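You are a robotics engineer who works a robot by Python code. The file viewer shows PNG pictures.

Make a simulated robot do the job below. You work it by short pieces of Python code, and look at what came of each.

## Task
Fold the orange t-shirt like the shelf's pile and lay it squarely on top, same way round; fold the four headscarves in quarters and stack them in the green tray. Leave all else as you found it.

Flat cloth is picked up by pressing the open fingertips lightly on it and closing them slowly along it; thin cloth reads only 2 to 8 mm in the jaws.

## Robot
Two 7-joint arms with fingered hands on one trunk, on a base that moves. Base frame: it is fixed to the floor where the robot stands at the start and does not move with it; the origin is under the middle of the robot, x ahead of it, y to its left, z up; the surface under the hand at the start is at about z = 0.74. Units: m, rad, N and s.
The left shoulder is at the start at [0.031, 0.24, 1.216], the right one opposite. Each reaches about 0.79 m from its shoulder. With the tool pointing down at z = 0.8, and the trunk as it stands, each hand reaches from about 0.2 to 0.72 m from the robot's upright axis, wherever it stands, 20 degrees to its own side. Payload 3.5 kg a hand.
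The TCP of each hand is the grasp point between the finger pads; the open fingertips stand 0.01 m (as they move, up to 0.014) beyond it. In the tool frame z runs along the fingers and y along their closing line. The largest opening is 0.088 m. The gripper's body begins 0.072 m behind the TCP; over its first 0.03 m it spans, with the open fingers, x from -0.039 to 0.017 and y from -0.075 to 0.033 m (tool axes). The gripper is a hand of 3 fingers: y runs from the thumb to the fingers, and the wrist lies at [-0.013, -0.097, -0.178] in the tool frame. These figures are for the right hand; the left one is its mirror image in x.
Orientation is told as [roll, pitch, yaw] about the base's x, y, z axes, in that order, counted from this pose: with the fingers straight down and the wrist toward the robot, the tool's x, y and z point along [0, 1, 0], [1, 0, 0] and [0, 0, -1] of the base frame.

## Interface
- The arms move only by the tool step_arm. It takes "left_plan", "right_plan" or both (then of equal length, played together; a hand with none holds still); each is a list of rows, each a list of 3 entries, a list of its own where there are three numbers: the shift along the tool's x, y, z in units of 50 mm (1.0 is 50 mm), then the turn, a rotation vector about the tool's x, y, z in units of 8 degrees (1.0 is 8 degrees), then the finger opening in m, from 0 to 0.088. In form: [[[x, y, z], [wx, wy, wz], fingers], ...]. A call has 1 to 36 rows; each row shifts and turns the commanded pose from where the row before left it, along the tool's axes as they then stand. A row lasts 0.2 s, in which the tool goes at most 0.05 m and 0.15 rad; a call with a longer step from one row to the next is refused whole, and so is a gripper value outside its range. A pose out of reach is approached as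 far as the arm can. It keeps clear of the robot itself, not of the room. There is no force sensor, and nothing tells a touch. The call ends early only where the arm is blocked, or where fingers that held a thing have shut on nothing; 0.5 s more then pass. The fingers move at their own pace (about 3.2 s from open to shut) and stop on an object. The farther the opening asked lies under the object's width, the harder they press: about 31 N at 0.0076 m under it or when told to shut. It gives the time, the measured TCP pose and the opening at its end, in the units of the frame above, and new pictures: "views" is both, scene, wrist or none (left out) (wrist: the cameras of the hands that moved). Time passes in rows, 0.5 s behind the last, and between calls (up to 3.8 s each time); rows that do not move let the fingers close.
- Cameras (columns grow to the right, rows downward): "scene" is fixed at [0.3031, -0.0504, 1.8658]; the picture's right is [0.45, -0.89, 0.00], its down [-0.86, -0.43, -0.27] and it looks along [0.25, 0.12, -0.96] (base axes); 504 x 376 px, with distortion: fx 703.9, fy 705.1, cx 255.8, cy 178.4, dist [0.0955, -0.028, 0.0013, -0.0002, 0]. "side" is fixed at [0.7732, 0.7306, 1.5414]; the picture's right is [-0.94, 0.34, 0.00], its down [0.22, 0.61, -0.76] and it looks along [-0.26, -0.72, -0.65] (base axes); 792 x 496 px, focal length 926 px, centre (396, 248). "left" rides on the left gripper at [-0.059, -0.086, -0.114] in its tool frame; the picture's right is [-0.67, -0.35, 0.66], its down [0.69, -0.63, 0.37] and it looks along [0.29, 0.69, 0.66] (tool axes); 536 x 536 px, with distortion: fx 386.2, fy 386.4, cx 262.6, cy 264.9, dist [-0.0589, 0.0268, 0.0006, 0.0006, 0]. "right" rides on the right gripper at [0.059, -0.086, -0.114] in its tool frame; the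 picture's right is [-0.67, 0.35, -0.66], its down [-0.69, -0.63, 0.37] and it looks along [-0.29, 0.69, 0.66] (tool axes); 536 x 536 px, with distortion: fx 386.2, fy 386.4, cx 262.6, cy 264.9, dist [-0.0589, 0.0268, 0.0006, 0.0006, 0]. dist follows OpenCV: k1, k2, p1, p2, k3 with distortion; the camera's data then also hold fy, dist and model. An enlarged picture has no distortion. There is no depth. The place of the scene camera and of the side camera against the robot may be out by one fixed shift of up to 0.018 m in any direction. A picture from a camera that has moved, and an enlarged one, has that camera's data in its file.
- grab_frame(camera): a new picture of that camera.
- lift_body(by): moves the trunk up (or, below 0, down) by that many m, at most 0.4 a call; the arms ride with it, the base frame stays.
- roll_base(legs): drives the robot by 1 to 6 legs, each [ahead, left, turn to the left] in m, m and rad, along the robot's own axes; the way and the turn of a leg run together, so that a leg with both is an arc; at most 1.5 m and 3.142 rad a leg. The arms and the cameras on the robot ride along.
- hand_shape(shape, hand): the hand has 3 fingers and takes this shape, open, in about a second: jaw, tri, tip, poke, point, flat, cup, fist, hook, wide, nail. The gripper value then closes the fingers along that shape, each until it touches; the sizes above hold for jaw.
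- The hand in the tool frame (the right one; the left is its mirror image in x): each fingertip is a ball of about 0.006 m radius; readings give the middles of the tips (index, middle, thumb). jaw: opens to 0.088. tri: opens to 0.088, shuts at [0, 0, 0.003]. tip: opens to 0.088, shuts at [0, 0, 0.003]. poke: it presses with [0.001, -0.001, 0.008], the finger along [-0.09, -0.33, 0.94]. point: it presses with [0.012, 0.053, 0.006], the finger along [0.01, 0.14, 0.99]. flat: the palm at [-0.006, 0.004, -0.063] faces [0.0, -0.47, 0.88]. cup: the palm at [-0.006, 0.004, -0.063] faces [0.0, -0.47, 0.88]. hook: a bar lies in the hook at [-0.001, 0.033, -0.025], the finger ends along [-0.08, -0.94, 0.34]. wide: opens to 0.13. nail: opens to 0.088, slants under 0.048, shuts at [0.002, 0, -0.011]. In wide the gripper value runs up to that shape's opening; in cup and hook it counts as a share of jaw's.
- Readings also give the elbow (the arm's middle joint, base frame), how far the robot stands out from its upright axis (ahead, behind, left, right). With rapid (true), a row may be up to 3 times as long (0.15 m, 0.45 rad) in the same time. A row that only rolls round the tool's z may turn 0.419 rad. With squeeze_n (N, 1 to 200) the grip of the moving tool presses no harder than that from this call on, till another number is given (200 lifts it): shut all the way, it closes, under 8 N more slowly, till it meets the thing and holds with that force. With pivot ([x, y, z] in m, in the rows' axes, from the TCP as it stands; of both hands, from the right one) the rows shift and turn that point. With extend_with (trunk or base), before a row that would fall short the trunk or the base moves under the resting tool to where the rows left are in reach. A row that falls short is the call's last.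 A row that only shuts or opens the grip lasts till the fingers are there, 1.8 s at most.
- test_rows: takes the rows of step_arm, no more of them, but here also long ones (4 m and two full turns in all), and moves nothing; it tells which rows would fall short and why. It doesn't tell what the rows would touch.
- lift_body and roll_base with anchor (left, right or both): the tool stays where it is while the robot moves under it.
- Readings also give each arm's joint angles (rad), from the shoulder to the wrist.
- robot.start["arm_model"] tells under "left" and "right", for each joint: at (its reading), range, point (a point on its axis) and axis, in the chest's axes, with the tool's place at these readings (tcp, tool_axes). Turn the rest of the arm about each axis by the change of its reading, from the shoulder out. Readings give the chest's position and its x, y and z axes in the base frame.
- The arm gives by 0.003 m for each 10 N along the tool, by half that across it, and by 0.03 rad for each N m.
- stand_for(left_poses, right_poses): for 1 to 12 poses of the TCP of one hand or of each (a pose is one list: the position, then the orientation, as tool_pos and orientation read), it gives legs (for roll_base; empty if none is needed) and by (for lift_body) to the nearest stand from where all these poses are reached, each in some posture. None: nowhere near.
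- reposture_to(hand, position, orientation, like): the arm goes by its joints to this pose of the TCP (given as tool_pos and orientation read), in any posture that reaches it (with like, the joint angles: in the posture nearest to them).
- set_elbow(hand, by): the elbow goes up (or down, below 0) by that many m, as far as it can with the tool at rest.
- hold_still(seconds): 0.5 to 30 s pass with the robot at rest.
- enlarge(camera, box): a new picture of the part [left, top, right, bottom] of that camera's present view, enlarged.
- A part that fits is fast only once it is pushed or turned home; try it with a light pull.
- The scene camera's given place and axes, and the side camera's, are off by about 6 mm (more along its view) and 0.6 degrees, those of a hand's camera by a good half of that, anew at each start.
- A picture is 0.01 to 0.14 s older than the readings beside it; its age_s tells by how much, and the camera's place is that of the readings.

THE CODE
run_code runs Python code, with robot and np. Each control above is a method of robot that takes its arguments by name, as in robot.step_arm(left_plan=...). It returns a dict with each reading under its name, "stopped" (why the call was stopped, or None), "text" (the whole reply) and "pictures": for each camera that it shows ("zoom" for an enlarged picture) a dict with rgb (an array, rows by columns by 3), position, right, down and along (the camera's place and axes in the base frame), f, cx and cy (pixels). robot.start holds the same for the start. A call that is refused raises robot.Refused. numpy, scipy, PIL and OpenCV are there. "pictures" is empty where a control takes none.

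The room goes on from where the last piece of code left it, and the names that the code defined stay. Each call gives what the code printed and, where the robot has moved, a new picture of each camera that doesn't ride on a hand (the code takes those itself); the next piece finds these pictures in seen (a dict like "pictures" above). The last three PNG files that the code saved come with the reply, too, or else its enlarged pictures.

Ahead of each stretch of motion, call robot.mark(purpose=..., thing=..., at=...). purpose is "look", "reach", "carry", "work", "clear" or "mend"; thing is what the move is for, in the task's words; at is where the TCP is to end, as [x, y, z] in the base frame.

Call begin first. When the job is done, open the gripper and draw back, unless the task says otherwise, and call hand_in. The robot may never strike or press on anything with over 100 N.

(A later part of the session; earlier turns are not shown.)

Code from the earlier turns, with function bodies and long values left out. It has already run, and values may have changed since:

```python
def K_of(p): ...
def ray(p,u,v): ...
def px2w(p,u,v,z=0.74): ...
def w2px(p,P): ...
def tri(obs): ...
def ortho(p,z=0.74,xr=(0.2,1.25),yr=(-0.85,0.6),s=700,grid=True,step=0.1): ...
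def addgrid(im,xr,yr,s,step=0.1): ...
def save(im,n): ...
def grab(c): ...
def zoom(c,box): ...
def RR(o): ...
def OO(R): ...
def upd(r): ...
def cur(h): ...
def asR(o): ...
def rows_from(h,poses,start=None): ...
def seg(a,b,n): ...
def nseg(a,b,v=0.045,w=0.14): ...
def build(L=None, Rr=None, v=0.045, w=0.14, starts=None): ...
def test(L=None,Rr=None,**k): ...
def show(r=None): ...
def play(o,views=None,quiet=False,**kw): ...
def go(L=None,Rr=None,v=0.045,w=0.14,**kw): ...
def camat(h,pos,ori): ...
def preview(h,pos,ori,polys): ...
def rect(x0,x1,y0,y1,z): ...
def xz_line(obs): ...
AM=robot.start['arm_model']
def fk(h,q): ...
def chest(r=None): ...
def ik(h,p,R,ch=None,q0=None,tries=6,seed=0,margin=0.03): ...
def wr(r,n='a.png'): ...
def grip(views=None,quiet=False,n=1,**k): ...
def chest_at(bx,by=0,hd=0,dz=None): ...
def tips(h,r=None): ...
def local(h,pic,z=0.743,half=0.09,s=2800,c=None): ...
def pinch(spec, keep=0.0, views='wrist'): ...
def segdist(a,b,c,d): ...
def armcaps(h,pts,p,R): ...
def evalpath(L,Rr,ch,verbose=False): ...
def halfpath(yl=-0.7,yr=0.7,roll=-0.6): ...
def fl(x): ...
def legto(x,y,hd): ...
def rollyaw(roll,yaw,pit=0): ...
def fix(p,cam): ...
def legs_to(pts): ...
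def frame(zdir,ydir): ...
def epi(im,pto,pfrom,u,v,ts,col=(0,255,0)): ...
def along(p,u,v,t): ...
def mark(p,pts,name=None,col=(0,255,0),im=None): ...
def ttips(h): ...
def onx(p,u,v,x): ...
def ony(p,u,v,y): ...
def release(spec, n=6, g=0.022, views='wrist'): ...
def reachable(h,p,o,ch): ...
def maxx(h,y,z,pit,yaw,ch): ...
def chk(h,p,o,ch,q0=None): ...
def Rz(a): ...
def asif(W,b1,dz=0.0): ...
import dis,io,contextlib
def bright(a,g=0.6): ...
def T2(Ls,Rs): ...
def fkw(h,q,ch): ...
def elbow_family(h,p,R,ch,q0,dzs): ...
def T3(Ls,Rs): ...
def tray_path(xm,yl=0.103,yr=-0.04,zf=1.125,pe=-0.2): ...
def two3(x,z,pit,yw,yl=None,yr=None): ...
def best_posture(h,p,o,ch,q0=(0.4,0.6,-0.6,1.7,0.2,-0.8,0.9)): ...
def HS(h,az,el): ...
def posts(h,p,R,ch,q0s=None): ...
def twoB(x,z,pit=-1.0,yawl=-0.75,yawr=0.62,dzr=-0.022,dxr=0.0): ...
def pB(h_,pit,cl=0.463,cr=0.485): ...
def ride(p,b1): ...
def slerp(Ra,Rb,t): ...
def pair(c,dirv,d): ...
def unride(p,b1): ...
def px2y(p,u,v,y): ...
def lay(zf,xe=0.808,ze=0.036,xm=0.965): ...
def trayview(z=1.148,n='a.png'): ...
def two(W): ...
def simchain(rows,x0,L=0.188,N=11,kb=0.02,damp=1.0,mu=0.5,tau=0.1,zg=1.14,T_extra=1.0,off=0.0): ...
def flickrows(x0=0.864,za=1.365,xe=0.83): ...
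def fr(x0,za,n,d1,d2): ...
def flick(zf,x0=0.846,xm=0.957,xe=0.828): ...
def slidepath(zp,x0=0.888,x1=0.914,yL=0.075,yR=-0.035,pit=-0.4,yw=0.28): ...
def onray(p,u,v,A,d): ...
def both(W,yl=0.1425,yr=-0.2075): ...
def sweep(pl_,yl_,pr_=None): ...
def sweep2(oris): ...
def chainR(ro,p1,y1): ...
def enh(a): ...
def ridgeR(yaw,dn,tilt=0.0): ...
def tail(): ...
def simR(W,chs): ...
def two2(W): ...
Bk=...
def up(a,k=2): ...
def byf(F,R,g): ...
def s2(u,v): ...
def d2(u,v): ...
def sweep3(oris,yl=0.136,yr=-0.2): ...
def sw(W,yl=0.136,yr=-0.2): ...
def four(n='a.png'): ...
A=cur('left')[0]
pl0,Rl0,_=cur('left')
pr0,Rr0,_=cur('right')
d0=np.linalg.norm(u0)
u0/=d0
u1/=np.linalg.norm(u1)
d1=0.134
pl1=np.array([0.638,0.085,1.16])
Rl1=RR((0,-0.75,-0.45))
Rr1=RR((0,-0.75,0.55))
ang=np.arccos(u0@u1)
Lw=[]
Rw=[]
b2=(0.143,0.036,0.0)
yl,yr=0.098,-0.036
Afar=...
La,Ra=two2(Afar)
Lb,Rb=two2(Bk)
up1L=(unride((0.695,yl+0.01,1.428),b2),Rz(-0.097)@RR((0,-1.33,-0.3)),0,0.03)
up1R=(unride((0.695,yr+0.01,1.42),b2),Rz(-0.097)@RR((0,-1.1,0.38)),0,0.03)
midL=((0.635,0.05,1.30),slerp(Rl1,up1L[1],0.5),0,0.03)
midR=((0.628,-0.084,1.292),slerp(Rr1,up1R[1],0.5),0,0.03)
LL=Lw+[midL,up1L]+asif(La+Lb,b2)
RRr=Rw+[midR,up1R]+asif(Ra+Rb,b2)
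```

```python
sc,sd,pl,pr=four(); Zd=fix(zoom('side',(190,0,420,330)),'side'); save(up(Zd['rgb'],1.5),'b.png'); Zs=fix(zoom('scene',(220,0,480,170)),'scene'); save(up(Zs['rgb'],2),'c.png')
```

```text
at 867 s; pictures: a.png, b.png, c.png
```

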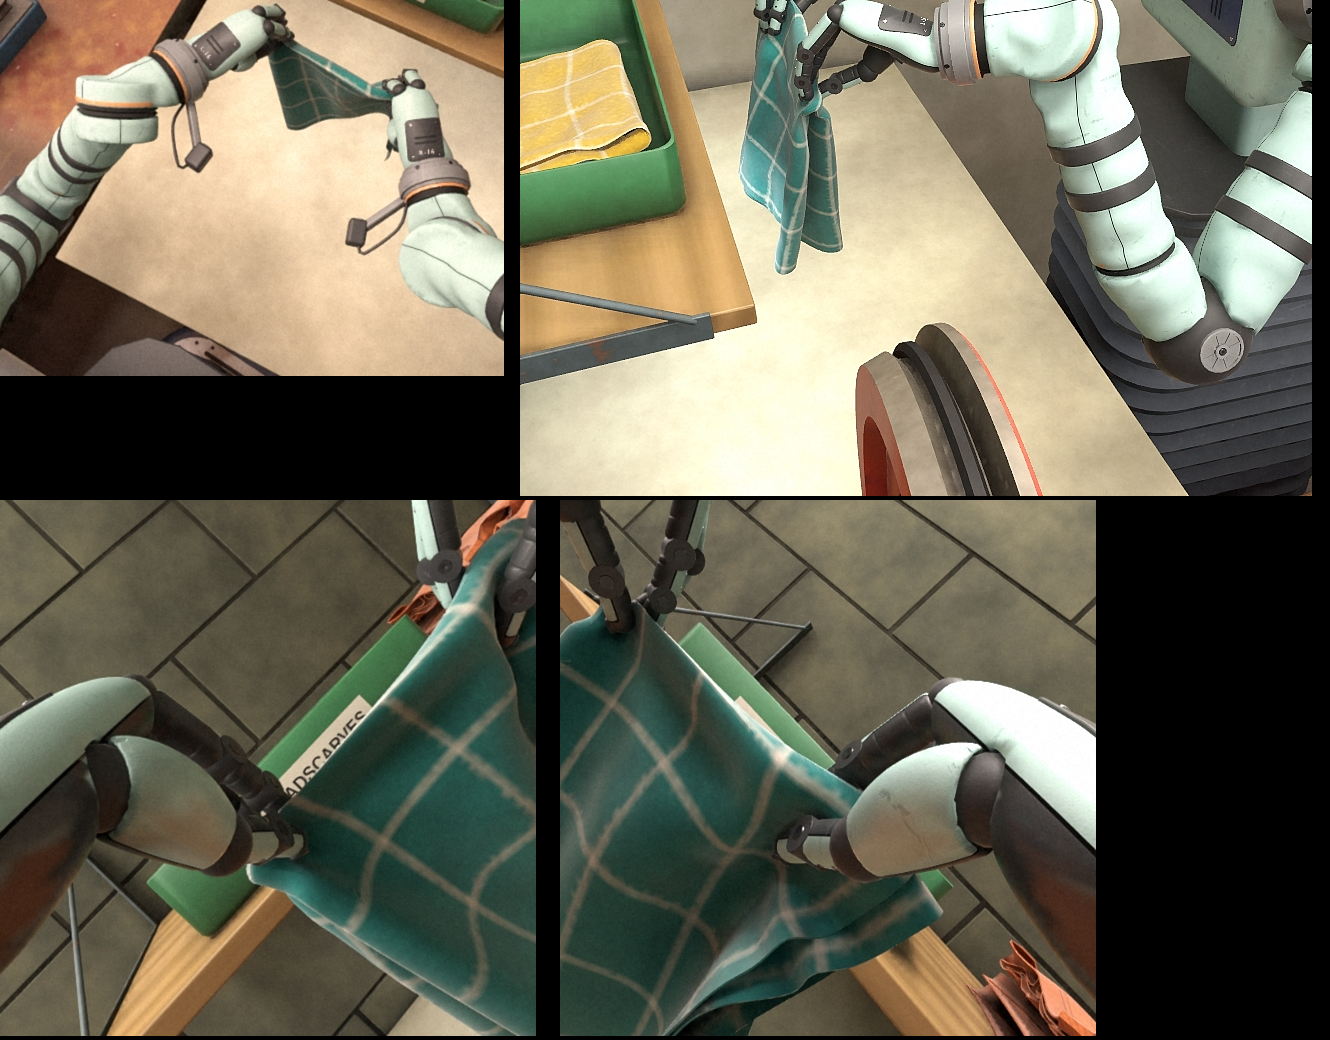

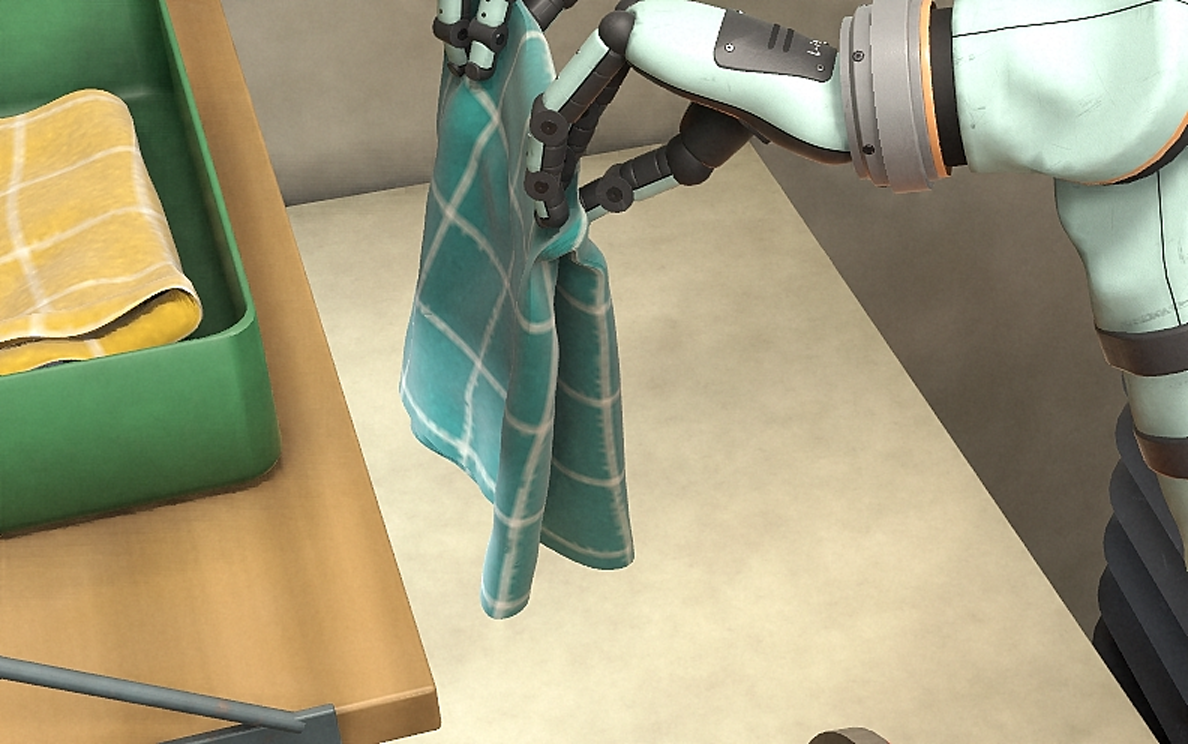

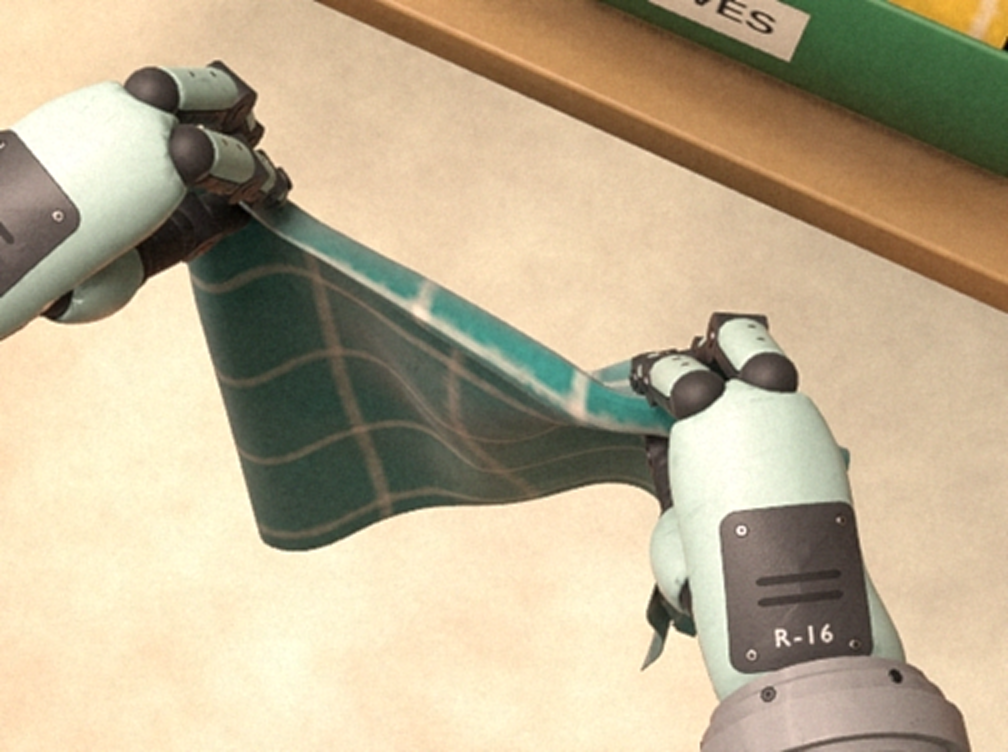

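```python
print(w2px(Zs,tips('left'))*2,w2px(Zs,tips('right'))*2,w2px(Zd,tips('left'))*1.5,w2px(Zd,tips('right'))*1.5)
off=np.array([8,3])*504/260; offd=np.array([-6,-3])*496/330
def s2(u,v): return np.array([u,v])/2-off
def d2(u,v): return np.array([u,v])/1.5-offd
for a,b,n in (((268,545),(630,562),'near tube bottom'),((247,460),(622,478),'near tube s3'),((222,383),(616,402),'near tube s2'),((197,287),(610,305),'near tube s1')):
    P,r=tri([(Zs,*s2(*a)),(Zd,*d2(*b))]);print(n,P.round(3),r.round(4))
A0=cur('left')[0]
print('far tube bottom',onray(Zd,*d2(500,615),A0,0.19))
print('far right corner',onray(Zd,*d2(402,392),cur('right')[0],0.185),onray(Zd,*d2(415,435),cur('right')[0],0.185))
print('near right corner',px2w(Zs,*s2(645,668),z=0.98),px2w(Zs,*s2(690,632),z=0.98))
```

```text
[[247.7331 189.8875]
 [205.9653 163.183 ]
 [209.8033 211.5398]] [[625.5202 377.3347]
 [676.5749 386.6069]
 [636.1342 414.7326]] [[558.0729 188.4152]
 [560.1051 216.4548]
 [585.4668 214.2544]] [[484.7165  63.7255]
 [464.7427  57.4349]
 [496.7432  68.1529]]
near tube bottom [0.614 0.062 0.96 ] [0.0008 0.0008]
near tube s3 [0.619 0.074 1.016] [0.0009 0.0009]
near tube s2 [0.622 0.085 1.063] [0.0005 0.0005]
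near tube s1 [0.625 0.096 1.115] [0.0008 0.0008]
far tube bottom [array([0.704, 0.259, 1.124]), array([0.677, 0.093, 0.975])]
far right corner [array([0.706, 0.12 , 1.111]), array([ 0.683, -0.073,  0.975])] [array([0.703, 0.113, 1.087]), array([ 0.684, -0.04 ,  0.973])]
near right corner [ 0.6262 -0.0742  0.98  ] [ 0.6448 -0.0826  0.98  ]
at 867 s; pictures: none, as the robot has not moved
```

```python
yl,yr=0.103,-0.035
up1L=(unride((0.695,yl,1.43),b2),Rz(-0.097)@RR((0,-1.33,-0.3)),0,0.03); up1R=(unride((0.695,yr,1.422),b2),Rz(-0.097)@RR((0,-1.1,0.36)),0,0.03)
Rl1=cur('left')[1];Rr1=cur('right')[1]
midL=((0.637,0.05,1.30),slerp(Rl1,up1L[1],0.5),0,0.025); midR=((0.63,-0.0855,1.292),slerp(Rr1,up1R[1],0.5),0,0.025)
t=T3([midL,up1L],[midR,up1R]);print(t, np.linalg.norm(up1L[0]-up1R[0]))
if t.startswith('every'):
    robot.mark(purpose='carry',thing='fourth (teal) headscarf, folded in quarters, to the green tray',at=[0.695,yl,1.43])
    r=go([midL,up1L],[midR,up1R],w=0.1)
    if not r['stopped']:
        r=upd(robot.roll_base(legs=[legto(*b2)])); show(r)
```

```text
right hand would fall short: row 11 (row 11: joint 3, 5 at its end (1 is at the shoulder); short by 0.011 m and 0.017 rad; another 0.1382316895650198
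at 867 s; pictures: scene, side
```

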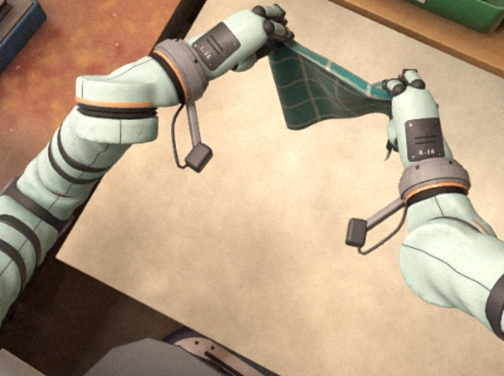

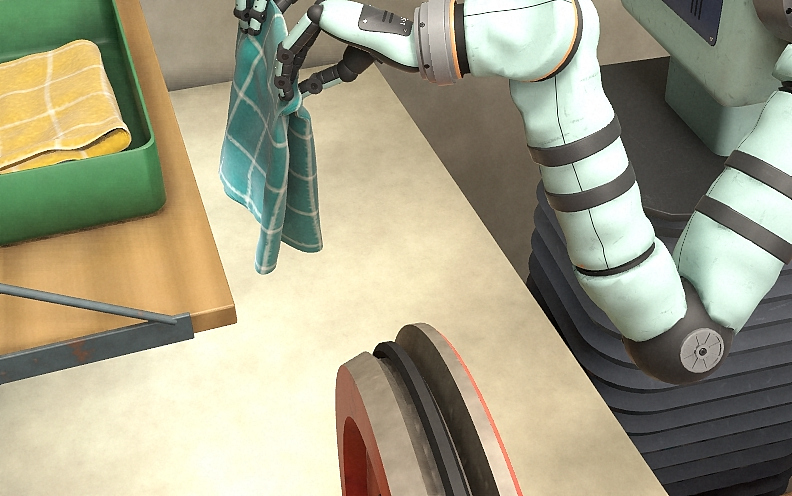

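```python
sc,sd,pl,pr=four(); Zd=fix(zoom('side',(0,0,300,260)),'side'); save(up(Zd['rgb'],1.5),'b.png')
```

```text
at 867 s; pictures: a.png, b.png
```

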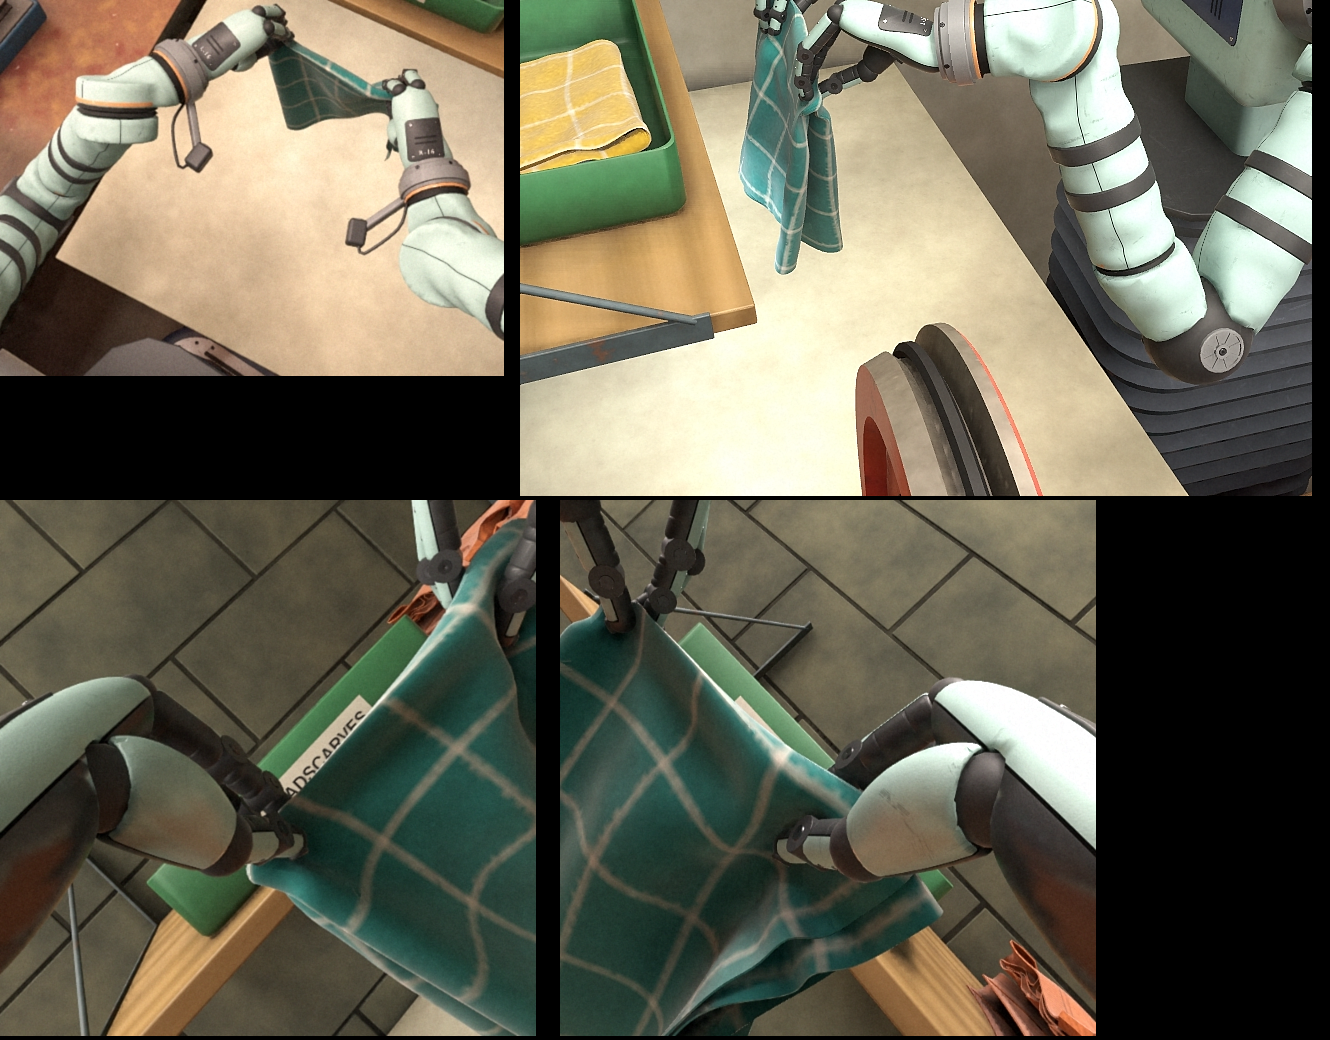

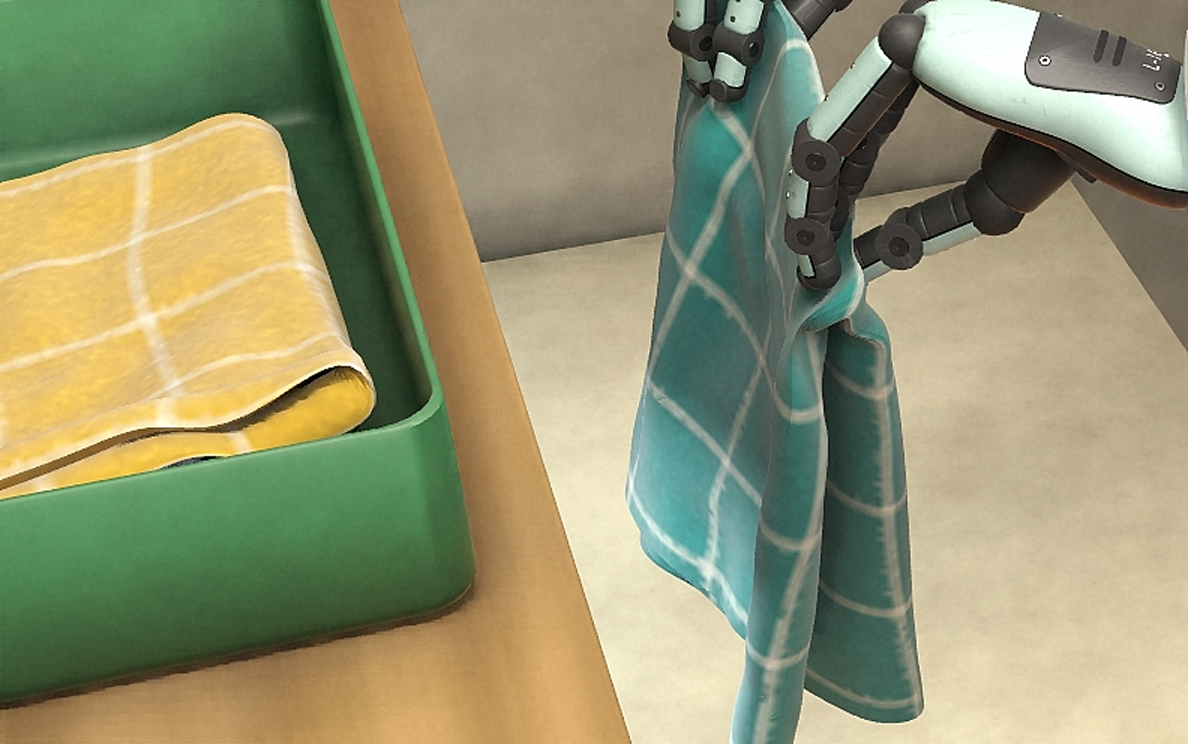

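```python
def T4(Ls,Rs,**k):
    b=io.StringIO()
    with contextlib.redirect_stdout(b): test(Ls,Rs,**k)
    return ' | '.join(l[:170] for l in b.getvalue().splitlines() if 'fingertips' not in l)
for pR,yR in ((-1.1,0.5),(-1.0,0.4),(-0.9,0.36),(-1.0,0.55),(-1.15,0.62)):
    up1R=(unride((0.695,yr,1.422),b2),Rz(-0.097)@RR((0,pR,yR)),0,0.03); midR=((0.63,-0.0855,1.292),slerp(Rr1,up1R[1],0.5),0,0.025)
    print(pR,yR,T4([midL,up1L],[midR,up1R]))
```

```text
-1.1 0.5 every row is in reach
-1.0 0.4 right hand would fall short: row 10 (row 10: joint 3, 5 at its end (1 is at the shoulder); short by 0.02 m and 0.035 rad; another posture of the arm reaches the last pose
-0.9 0.36 right hand would fall short: row 8, 9, 10, 11 (row 8: joint 3, 5 at its end (1 is at the shoulder); short by 0.029 m and 0.035 rad; another posture of the arm reaches the
-1.0 0.55 every row is in reach
-1.15 0.62 every row is in reach
at 867 s; pictures: scene, side
```

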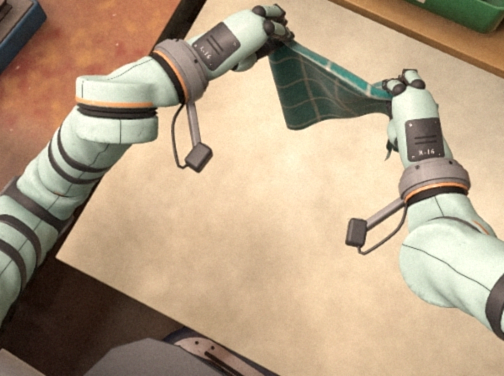

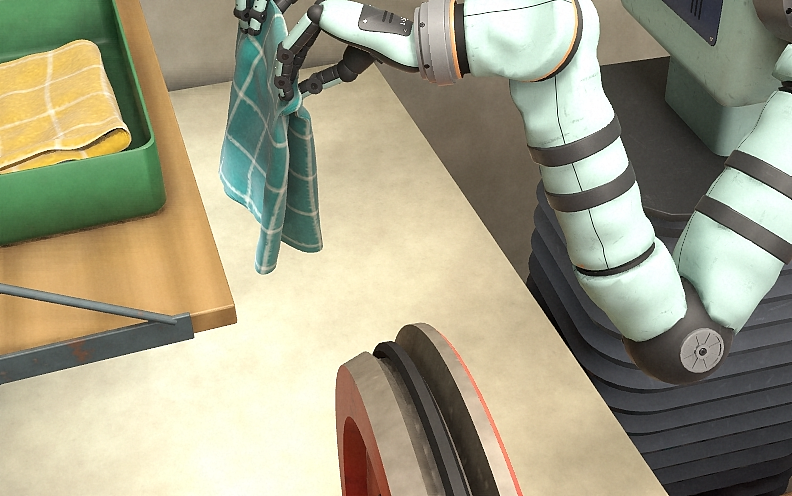

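```python
def two4(W):
    return [((x,yl,z+dz),(0,pL,-yL),0,v) for x,z,dz,pL,yL,pR,yR,v in W],[((x,yr,z),(0,pR,yR),0,v) for x,z,dz,pL,yL,pR,yR,v in W]
up1R=(unride((0.695,yr,1.422),b2),Rz(-0.097)@RR((0,-1.1,0.5)),0,0.03); midR=((0.63,-0.0855,1.292),slerp(Rr1,up1R[1],0.5),0,0.025)
for yf,xf in ((0.24,0.955),(0.3,0.955),(0.36,0.95)):
    Af=[(0.78,1.42,0.008,-1.33,0.25,-1.15,0.45,0.035),(0.88,1.41,0.008,-1.3,0.22,-1.15,yf+0.06,0.03),(xf,1.368,0.008,-1.28,0.2,-1.15,yf,0.025)]
    Bf=[(0.94,1.342,0.008,-1.2,0.21,-1.1,yf,0.033),(0.913,1.31,0.008,-1.03,0.25,-0.98,yf+0.04,0.025),(0.865,1.257,0.006,-0.74,0.3,-0.72,yf+0.08,0.025),(0.828,1.217,0.004,-0.36,0.4,-0.36,0.45,0.02),(0.803,1.192,0.002,-0.17,0.45,-0.17,0.48,0.012)]
    La,Ra=two4(Af);Lb,Rb=two4(Bf)
    LL=[midL,up1L]+asif(La+Lb,b2); RRr=[midR,up1R]+asif(Ra+Rb,b2)
    print(yf,xf,T4(LL,RRr))
evalpath(LL,RRr,chest(),True);
```

```text
0.24 0.955 every row is in reach
0.3 0.955 every row is in reach
0.36 0.95 every row is in reach
(np.float64(0.0), np.float64(0.0), np.float64(0.086)) [0.43 0.25 1.04] [ 0.3  -0.38  1.47] [ 0.88  0.3  -0.07  2.31  0.67 -1.59  0.8 ] [ 2.52  1.03 -2.25  2.16  2.79  0.87 -0.86]
(np.float64(0.0), np.float64(0.0), np.float64(0.088)) [0.48 0.2  1.11] [ 0.26 -0.39  1.48] [ 1.18  0.25 -0.11  2.    0.35 -1.26  0.76] [ 2.69  1.12 -2.31  1.94  2.83  0.67 -0.73]
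(np.float64(0.0), np.float64(0.0), np.float64(0.072)) [0.48 0.2  1.14] [ 0.32 -0.37  1.46] [ 1.25  0.27 -0.13  1.67  0.2  -0.96  0.72] [ 2.46  0.97 -2.21  1.62  2.72  0.64 -0.64]
(np.float64(0.0), np.float64(0.0), np.float64(0.063)) [0.49 0.18 1.19] [ 0.39 -0.33  1.4 ] [ 1.42  0.28 -0.16  1.14  0.05 -0.59  0.7 ] [ 2.18  0.76 -2.03  1.08  2.58  0.39 -0.45]
(np.float64(0.0), np.float64(0.0), np.float64(0.051)) [0.49 0.14 1.23] [ 0.44 -0.27  1.31] [ 1.6   0.17  0.03  0.55 -0.39 -0.14  0.72] [ 1.87  0.46 -1.54  0.43  1.74  0.11  0.1 ]
(np.float64(0.0), np.float64(0.0), np.float64(0.053)) [0.49 0.17 1.21] [ 0.43 -0.29  1.33] [ 1.5   0.25 -0.21  0.75 -0.09 -0.34  0.75] [ 1.96  0.55 -1.93  0.67  2.39  0.26 -0.27]
(np.float64(0.0), np.float64(0.0), np.float64(0.066)) [0.5  0.2  1.19] [ 0.42 -0.31  1.36] [ 1.41  0.36 -0.36  1.01  0.33 -0.65  0.7 ] [ 2.05  0.65 -2.06  0.95  2.58  0.29 -0.38]
(np.float64(0.0), np.float64(0.0), np.float64(0.079)) [0.49 0.23 1.17] [ 0.39 -0.32  1.4 ] [ 1.33  0.43 -0.38  1.26  0.7  -1.08  0.71] [ 2.21  0.71 -2.28  1.21  2.83  0.17 -0.41]
(np.float64(0.0), np.float64(0.0), np.float64(0.079)) [0.5  0.23 1.19] [ 0.39 -0.29  1.42] [ 1.4   0.44 -0.39  1.19  1.13 -1.49  0.69] [ 2.31  0.62 -2.42  1.18  2.83 -0.26 -0.04]
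(np.float64(0.0), np.float64(0.0), np.float64(0.075)) [0.5  0.22 1.19] [ 0.39 -0.29  1.42] [ 1.41  0.43 -0.4   1.16  1.29 -1.7   0.72] [ 2.29  0.61 -2.39  1.15  2.83 -0.5   0.05]
at 867 s; pictures: scene, side
```

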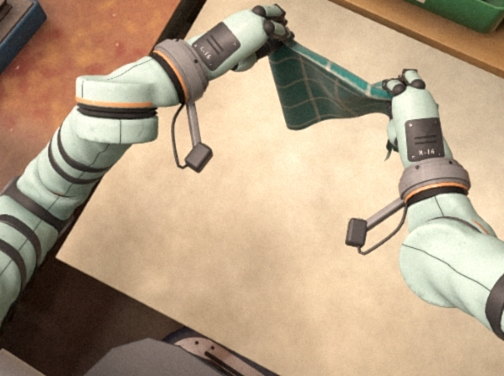

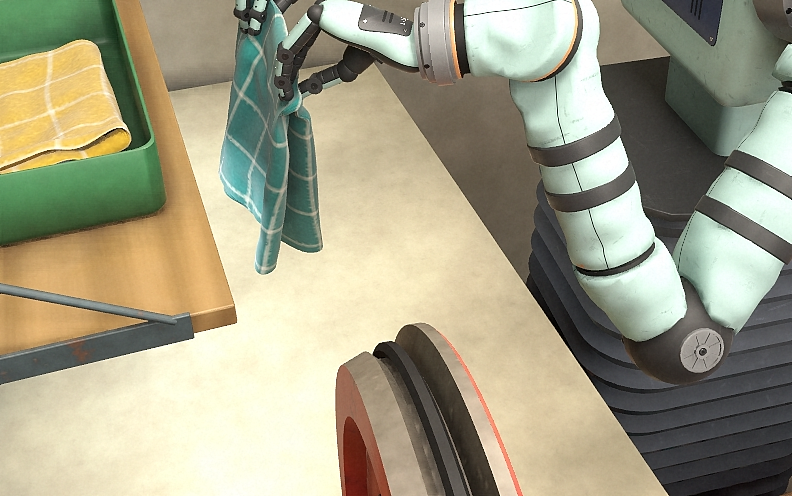

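```python
robot.mark(purpose='carry',thing='fourth (teal) headscarf, folded in quarters, to the green tray',at=[0.695,yl,1.43])
r=go([midL,up1L],[midR,up1R],w=0.1)
if not r['stopped']:
    r=upd(robot.roll_base(legs=[legto(*b2)])); show(r)
```

```text
t 869.8 stopped None base [0.1181, -0.0098, -0.097] chest [0.1134, -0.0093, 1.2154] travel [-0.291, 0.164]
  left [0.6735, 0.001, 1.4294] [-0.004, -1.323, -0.398] w 0.0 elb [0.475, 0.201, 1.116] q [1.189, 0.25, -0.106, 2.009, 0.368, -1.278, 0.761]
  right [0.6608, -0.1353, 1.4212] [0.005, -1.098, 0.398] w 0.0 elb [0.255, -0.397, 1.48] q [2.677, 1.133, -2.274, 1.946, 2.873, 0.663, -0.782]
t 871.6 stopped None base [0.1458, 0.0357, -0.006] chest [0.1412, 0.0405, 1.2153] travel [-0.291, 0.164]
  left [0.6982, 0.1065, 1.4283] [-0.023, -1.325, -0.281] w 0.0 elb [0.478, 0.28, 1.117] q [1.189, 0.251, -0.106, 2.009, 0.367, -1.274, 0.759]
  right [0.6986, -0.0306, 1.4208] [0.002, -1.098, 0.496] w 0.0 elb [0.317, -0.337, 1.48] q [2.677, 1.133, -2.274, 1.95, 2.873, 0.67, -0.784]
at 872 s; pictures: scene, side
```

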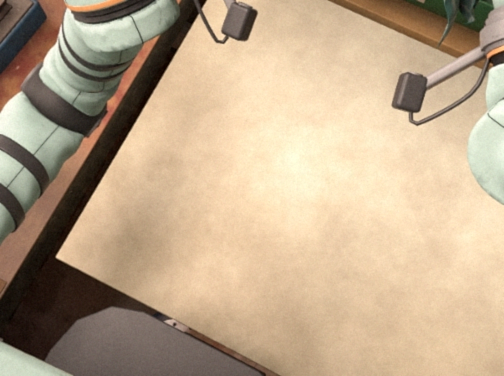

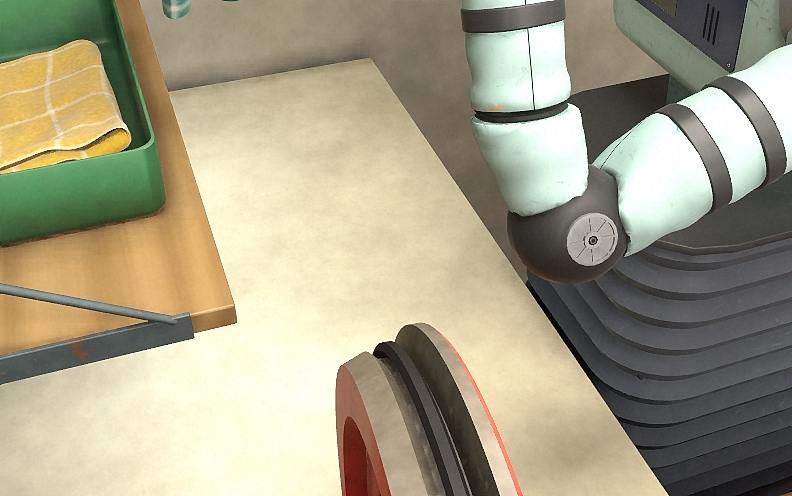

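```python
sc,sd,pl,pr=four()
```

```text
at 877 s; pictures: a.png
```

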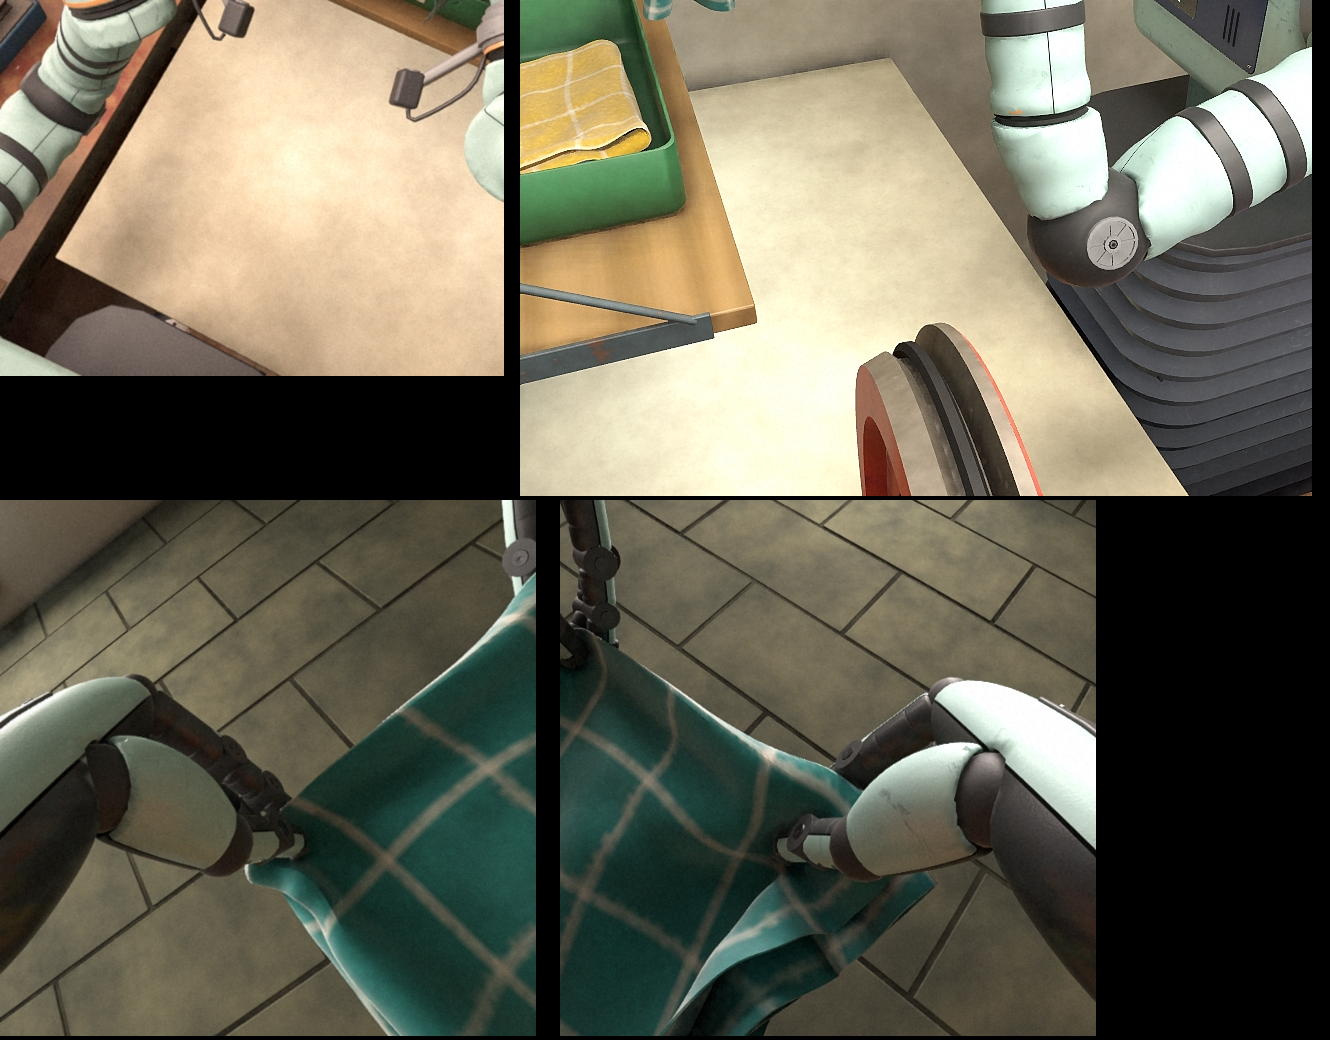

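```python
Zd=fix(zoom('side',(90,0,250,70)),'side'); Zs=fix(zoom('scene',(370,0,504,70)),'scene'); save(Zd['rgb'],'a.png'); save(up(Zs['rgb']),'b.png')
A0=cur('left')[0]; sd=fix(grab('side'),'side')
for uv,d in (((137+6,17+3),0.195),((205+6,10+3),0.2)): print(onray(sd,*uv,A0,d))
r=robot.hold_still if 0 else None
for yf,xf in ((0.24,0.96),(0.26,0.955)):
    Af=[(0.78,1.42,0.008,-1.33,0.25,-1.15,0.45,0.035),(0.88,1.41,0.008,-1.3,0.22,-1.15,yf+0.06,0.03),(xf,1.372,0.008,-1.28,0.2,-1.15,yf,0.025)]
    Bf=[(0.94,1.342,0.008,-1.2,0.21,-1.1,yf,0.033),(0.913,1.31,0.008,-1.03,0.25,-0.98,yf+0.04,0.025),(0.865,1.257,0.006,-0.74,0.3,-0.72,yf+0.08,0.025),(0.828,1.217,0.004,-0.36,0.4,-0.36,0.45,0.02),(0.803,1.192,0.002,-0.17,0.45,-0.17,0.48,0.012)]
    La,Ra=two4(Af);Lb,Rb=two4(Bf); print(yf,xf,T4(La+Lb,Ra+Rb))
```

```text
[array([0.754, 0.258, 1.318]), array([0.745, 0.092, 1.239])]
[array([0.721, 0.277, 1.326]), array([0.695, 0.079, 1.23 ])]
0.24 0.96 every row is in reach
0.26 0.955 every row is in reach
at 877 s; pictures: scene, side, a.png, b.png
```

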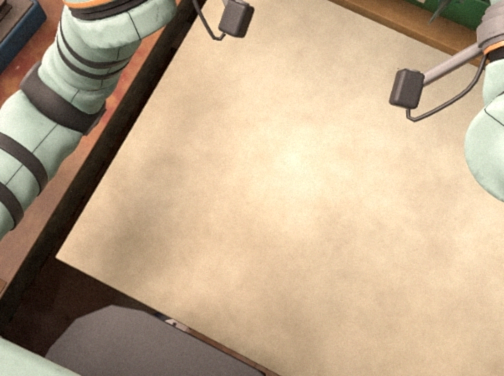

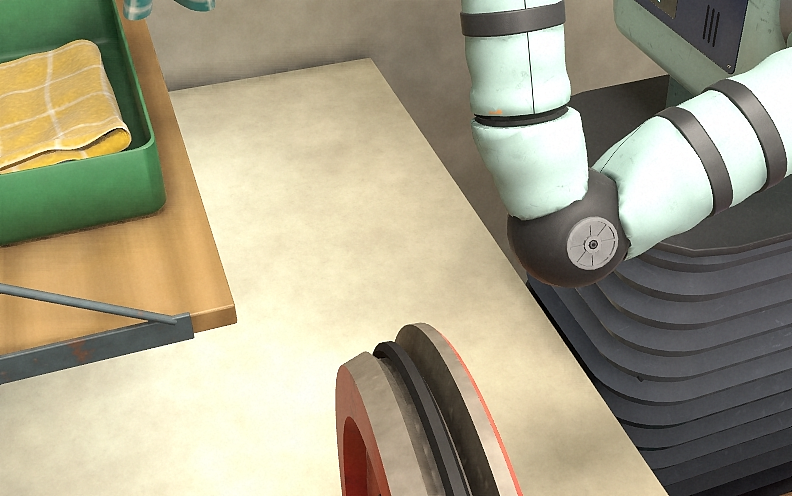

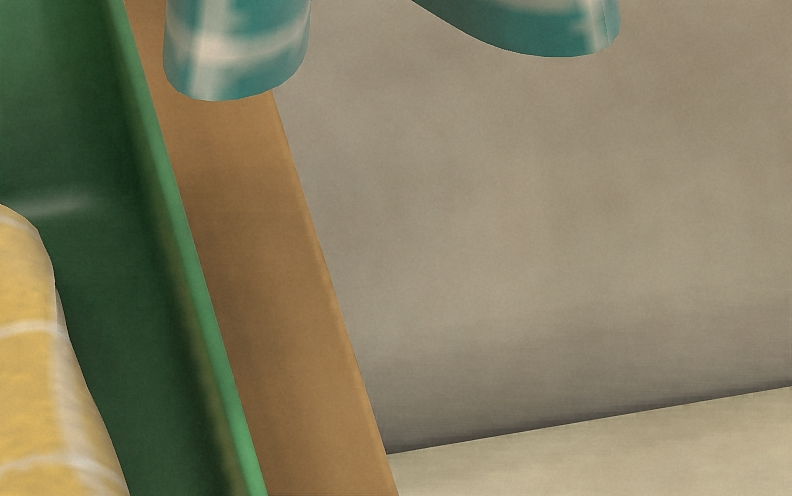

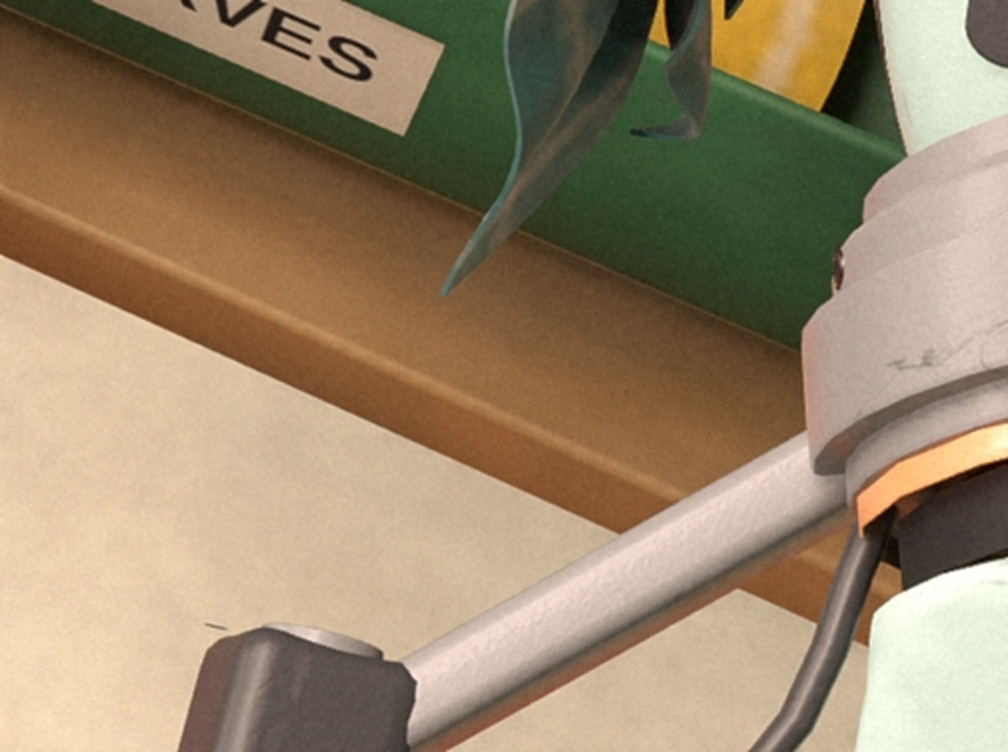

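```python
off=np.array([8,3])*504/134
for uv in ((445,292),(515,170),(510,30),(600,120),(650,30),(632,132),(700,135),(712,20),(728,18)):
    print(uv,px2w(Zs,*(np.array(uv)/2-off),z=1.245).round(3))
zr=zoom('right',(60,280,400,536)); zl=zoom('left',(200,280,536,536))
save(up(enh(zr['rgb']),1.6),'a.png'); save(up(enh(zl['rgb']),1.6),'b.png')
```

```text
(445, 292) [ 0.674 -0.05   1.245]
(515, 170) [ 0.695 -0.051  1.245]
(510, 30) [ 0.713 -0.043  1.245]
(600, 120) [ 0.706 -0.058  1.245]
(650, 30) [ 0.721 -0.059  1.245]
(632, 132) [ 0.706 -0.062  1.245]
(700, 135) [ 0.71  -0.07   1.245]
(712, 20) [ 0.726 -0.065  1.245]
(728, 18) [ 0.727 -0.067  1.245]
at 877 s; pictures: a.png, b.png
```

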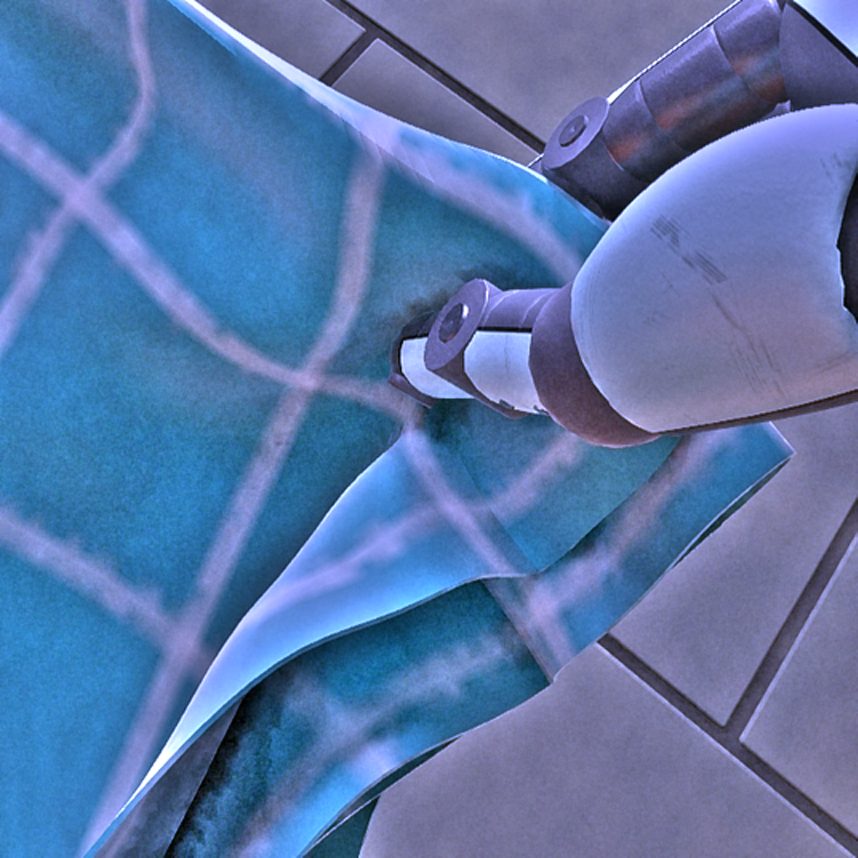

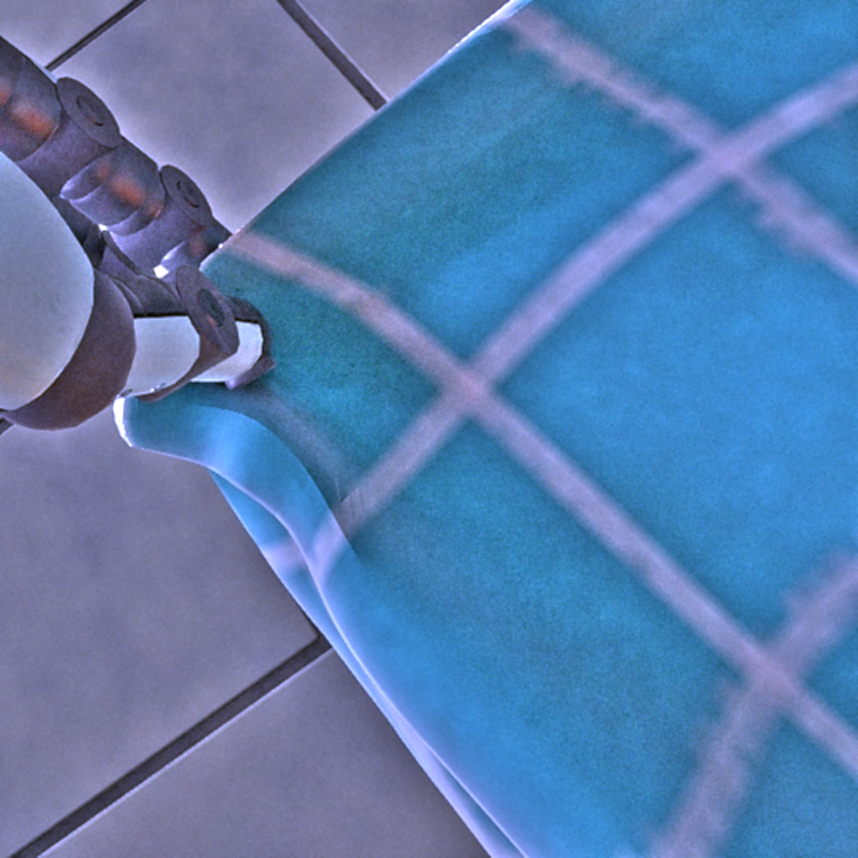

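```python
for yf,xf,pf in ((0.42,0.955,-1.15),(0.5,0.95,-1.15),(0.5,0.95,-1.0),(0.6,0.94,-1.1),(0.6,0.935,-0.95),(0.5,0.955,-1.1)):
    Af=[(0.78,1.42,0.008,-1.33,0.25,-1.1,0.5,0.035),(0.88,1.405,0.008,-1.3,0.22,pf,0.5,0.03),(xf,1.362,0.012,-1.28,0.2,pf,yf,0.02)]
    La,Ra=two4(Af); print(yf,xf,pf,T4(La,Ra)[:150])
```

```text
0.42 0.955 -1.15 every row is in reach
0.5 0.95 -1.15 right hand would fall short: row 12 (row 12: the arm is stretched; short by 0.003 m and 0.0 rad; the last pose is in reach with the trunk moved by -0.
0.5 0.95 -1.0 right hand would fall short: row 12 (row 12: the arm is stretched; short by 0.012 m and 0.0 rad; no clear posture reaches the last pose from here; it 
0.6 0.94 -1.1 right hand would fall short: row 11 (row 11: the arm is stretched; short by 0.006 m and 0.0 rad; no clear posture reaches the last pose from here; it 
0.6 0.935 -0.95 right hand would fall short: row 11 (row 11: the arm is stretched; short by 0.009 m and 0.017 rad; no clear posture reaches the last pose from here; i
0.5 0.955 -1.1 right hand would fall short: row 12 (row 12: the arm is stretched; short by 0.012 m and 0.0 rad; no clear posture reaches the last pose from here; it
at 877 s; pictures: scene, side
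```

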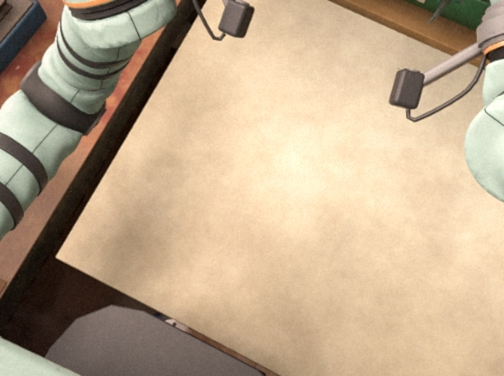

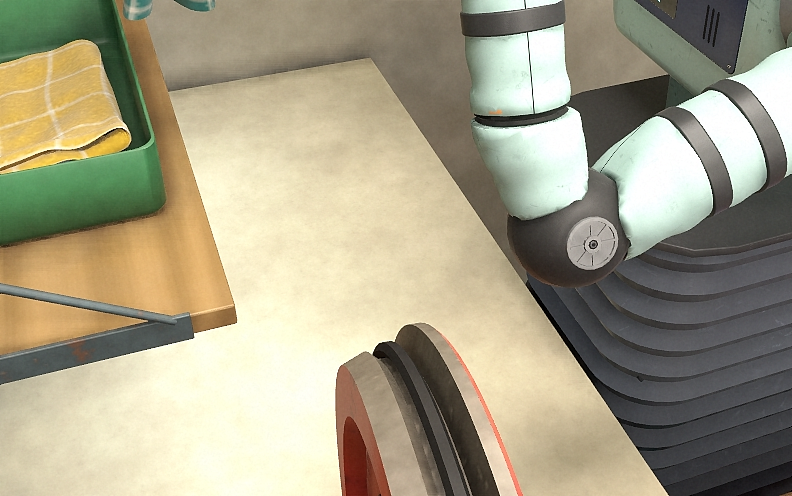

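```python
Af=[(0.78,1.42,0.008,-1.33,0.25,-1.1,0.5,0.03),(0.88,1.405,0.008,-1.3,0.22,-1.15,0.48,0.028),(0.935,1.385,0.01,-1.29,0.2,-1.15,0.44,0.02),(0.955,1.366,0.012,-1.28,0.2,-1.15,0.42,0.012)]
Bf=[(0.948,1.34,0.012,-1.22,0.21,-1.12,0.42,0.015),(0.917,1.307,0.01,-1.03,0.25,-0.98,0.42,0.022),(0.868,1.256,0.008,-0.74,0.3,-0.72,0.42,0.025),(0.832,1.216,0.006,-0.36,0.4,-0.36,0.45,0.02),(0.808,1.19,0.004,-0.17,0.45,-0.17,0.48,0.012)]
La,Ra=two4(Af);Lb,Rb=two4(Bf); t=T4(La+Lb,Ra+Rb); print(t)
if t.startswith('every'):
    robot.mark(purpose='carry',thing='fourth (teal) headscarf onto the stack in the green tray',at=[0.808,yl,1.194])
    r=go(La,Ra,w=0.1)
    if not r['stopped']:
        upd(robot.hold_still(seconds=2.0)); t=T4(Lb,Rb); print(t)
        if t.startswith('every'):
            r=go(Lb,Rb,w=0.11,views='wrist')
            pl,pr=trayview(1.16,'a.png'); save(np.hstack([pl['rgb'],pr['rgb']]),'b.png')
```

```text
right hand would fall short: row 13 (row 13: the arm is stretched; short by 0.005 m and 0.0 rad; another posture of the arm reaches the last pose; with extend_with the ro
at 877 s; pictures: scene, side
```

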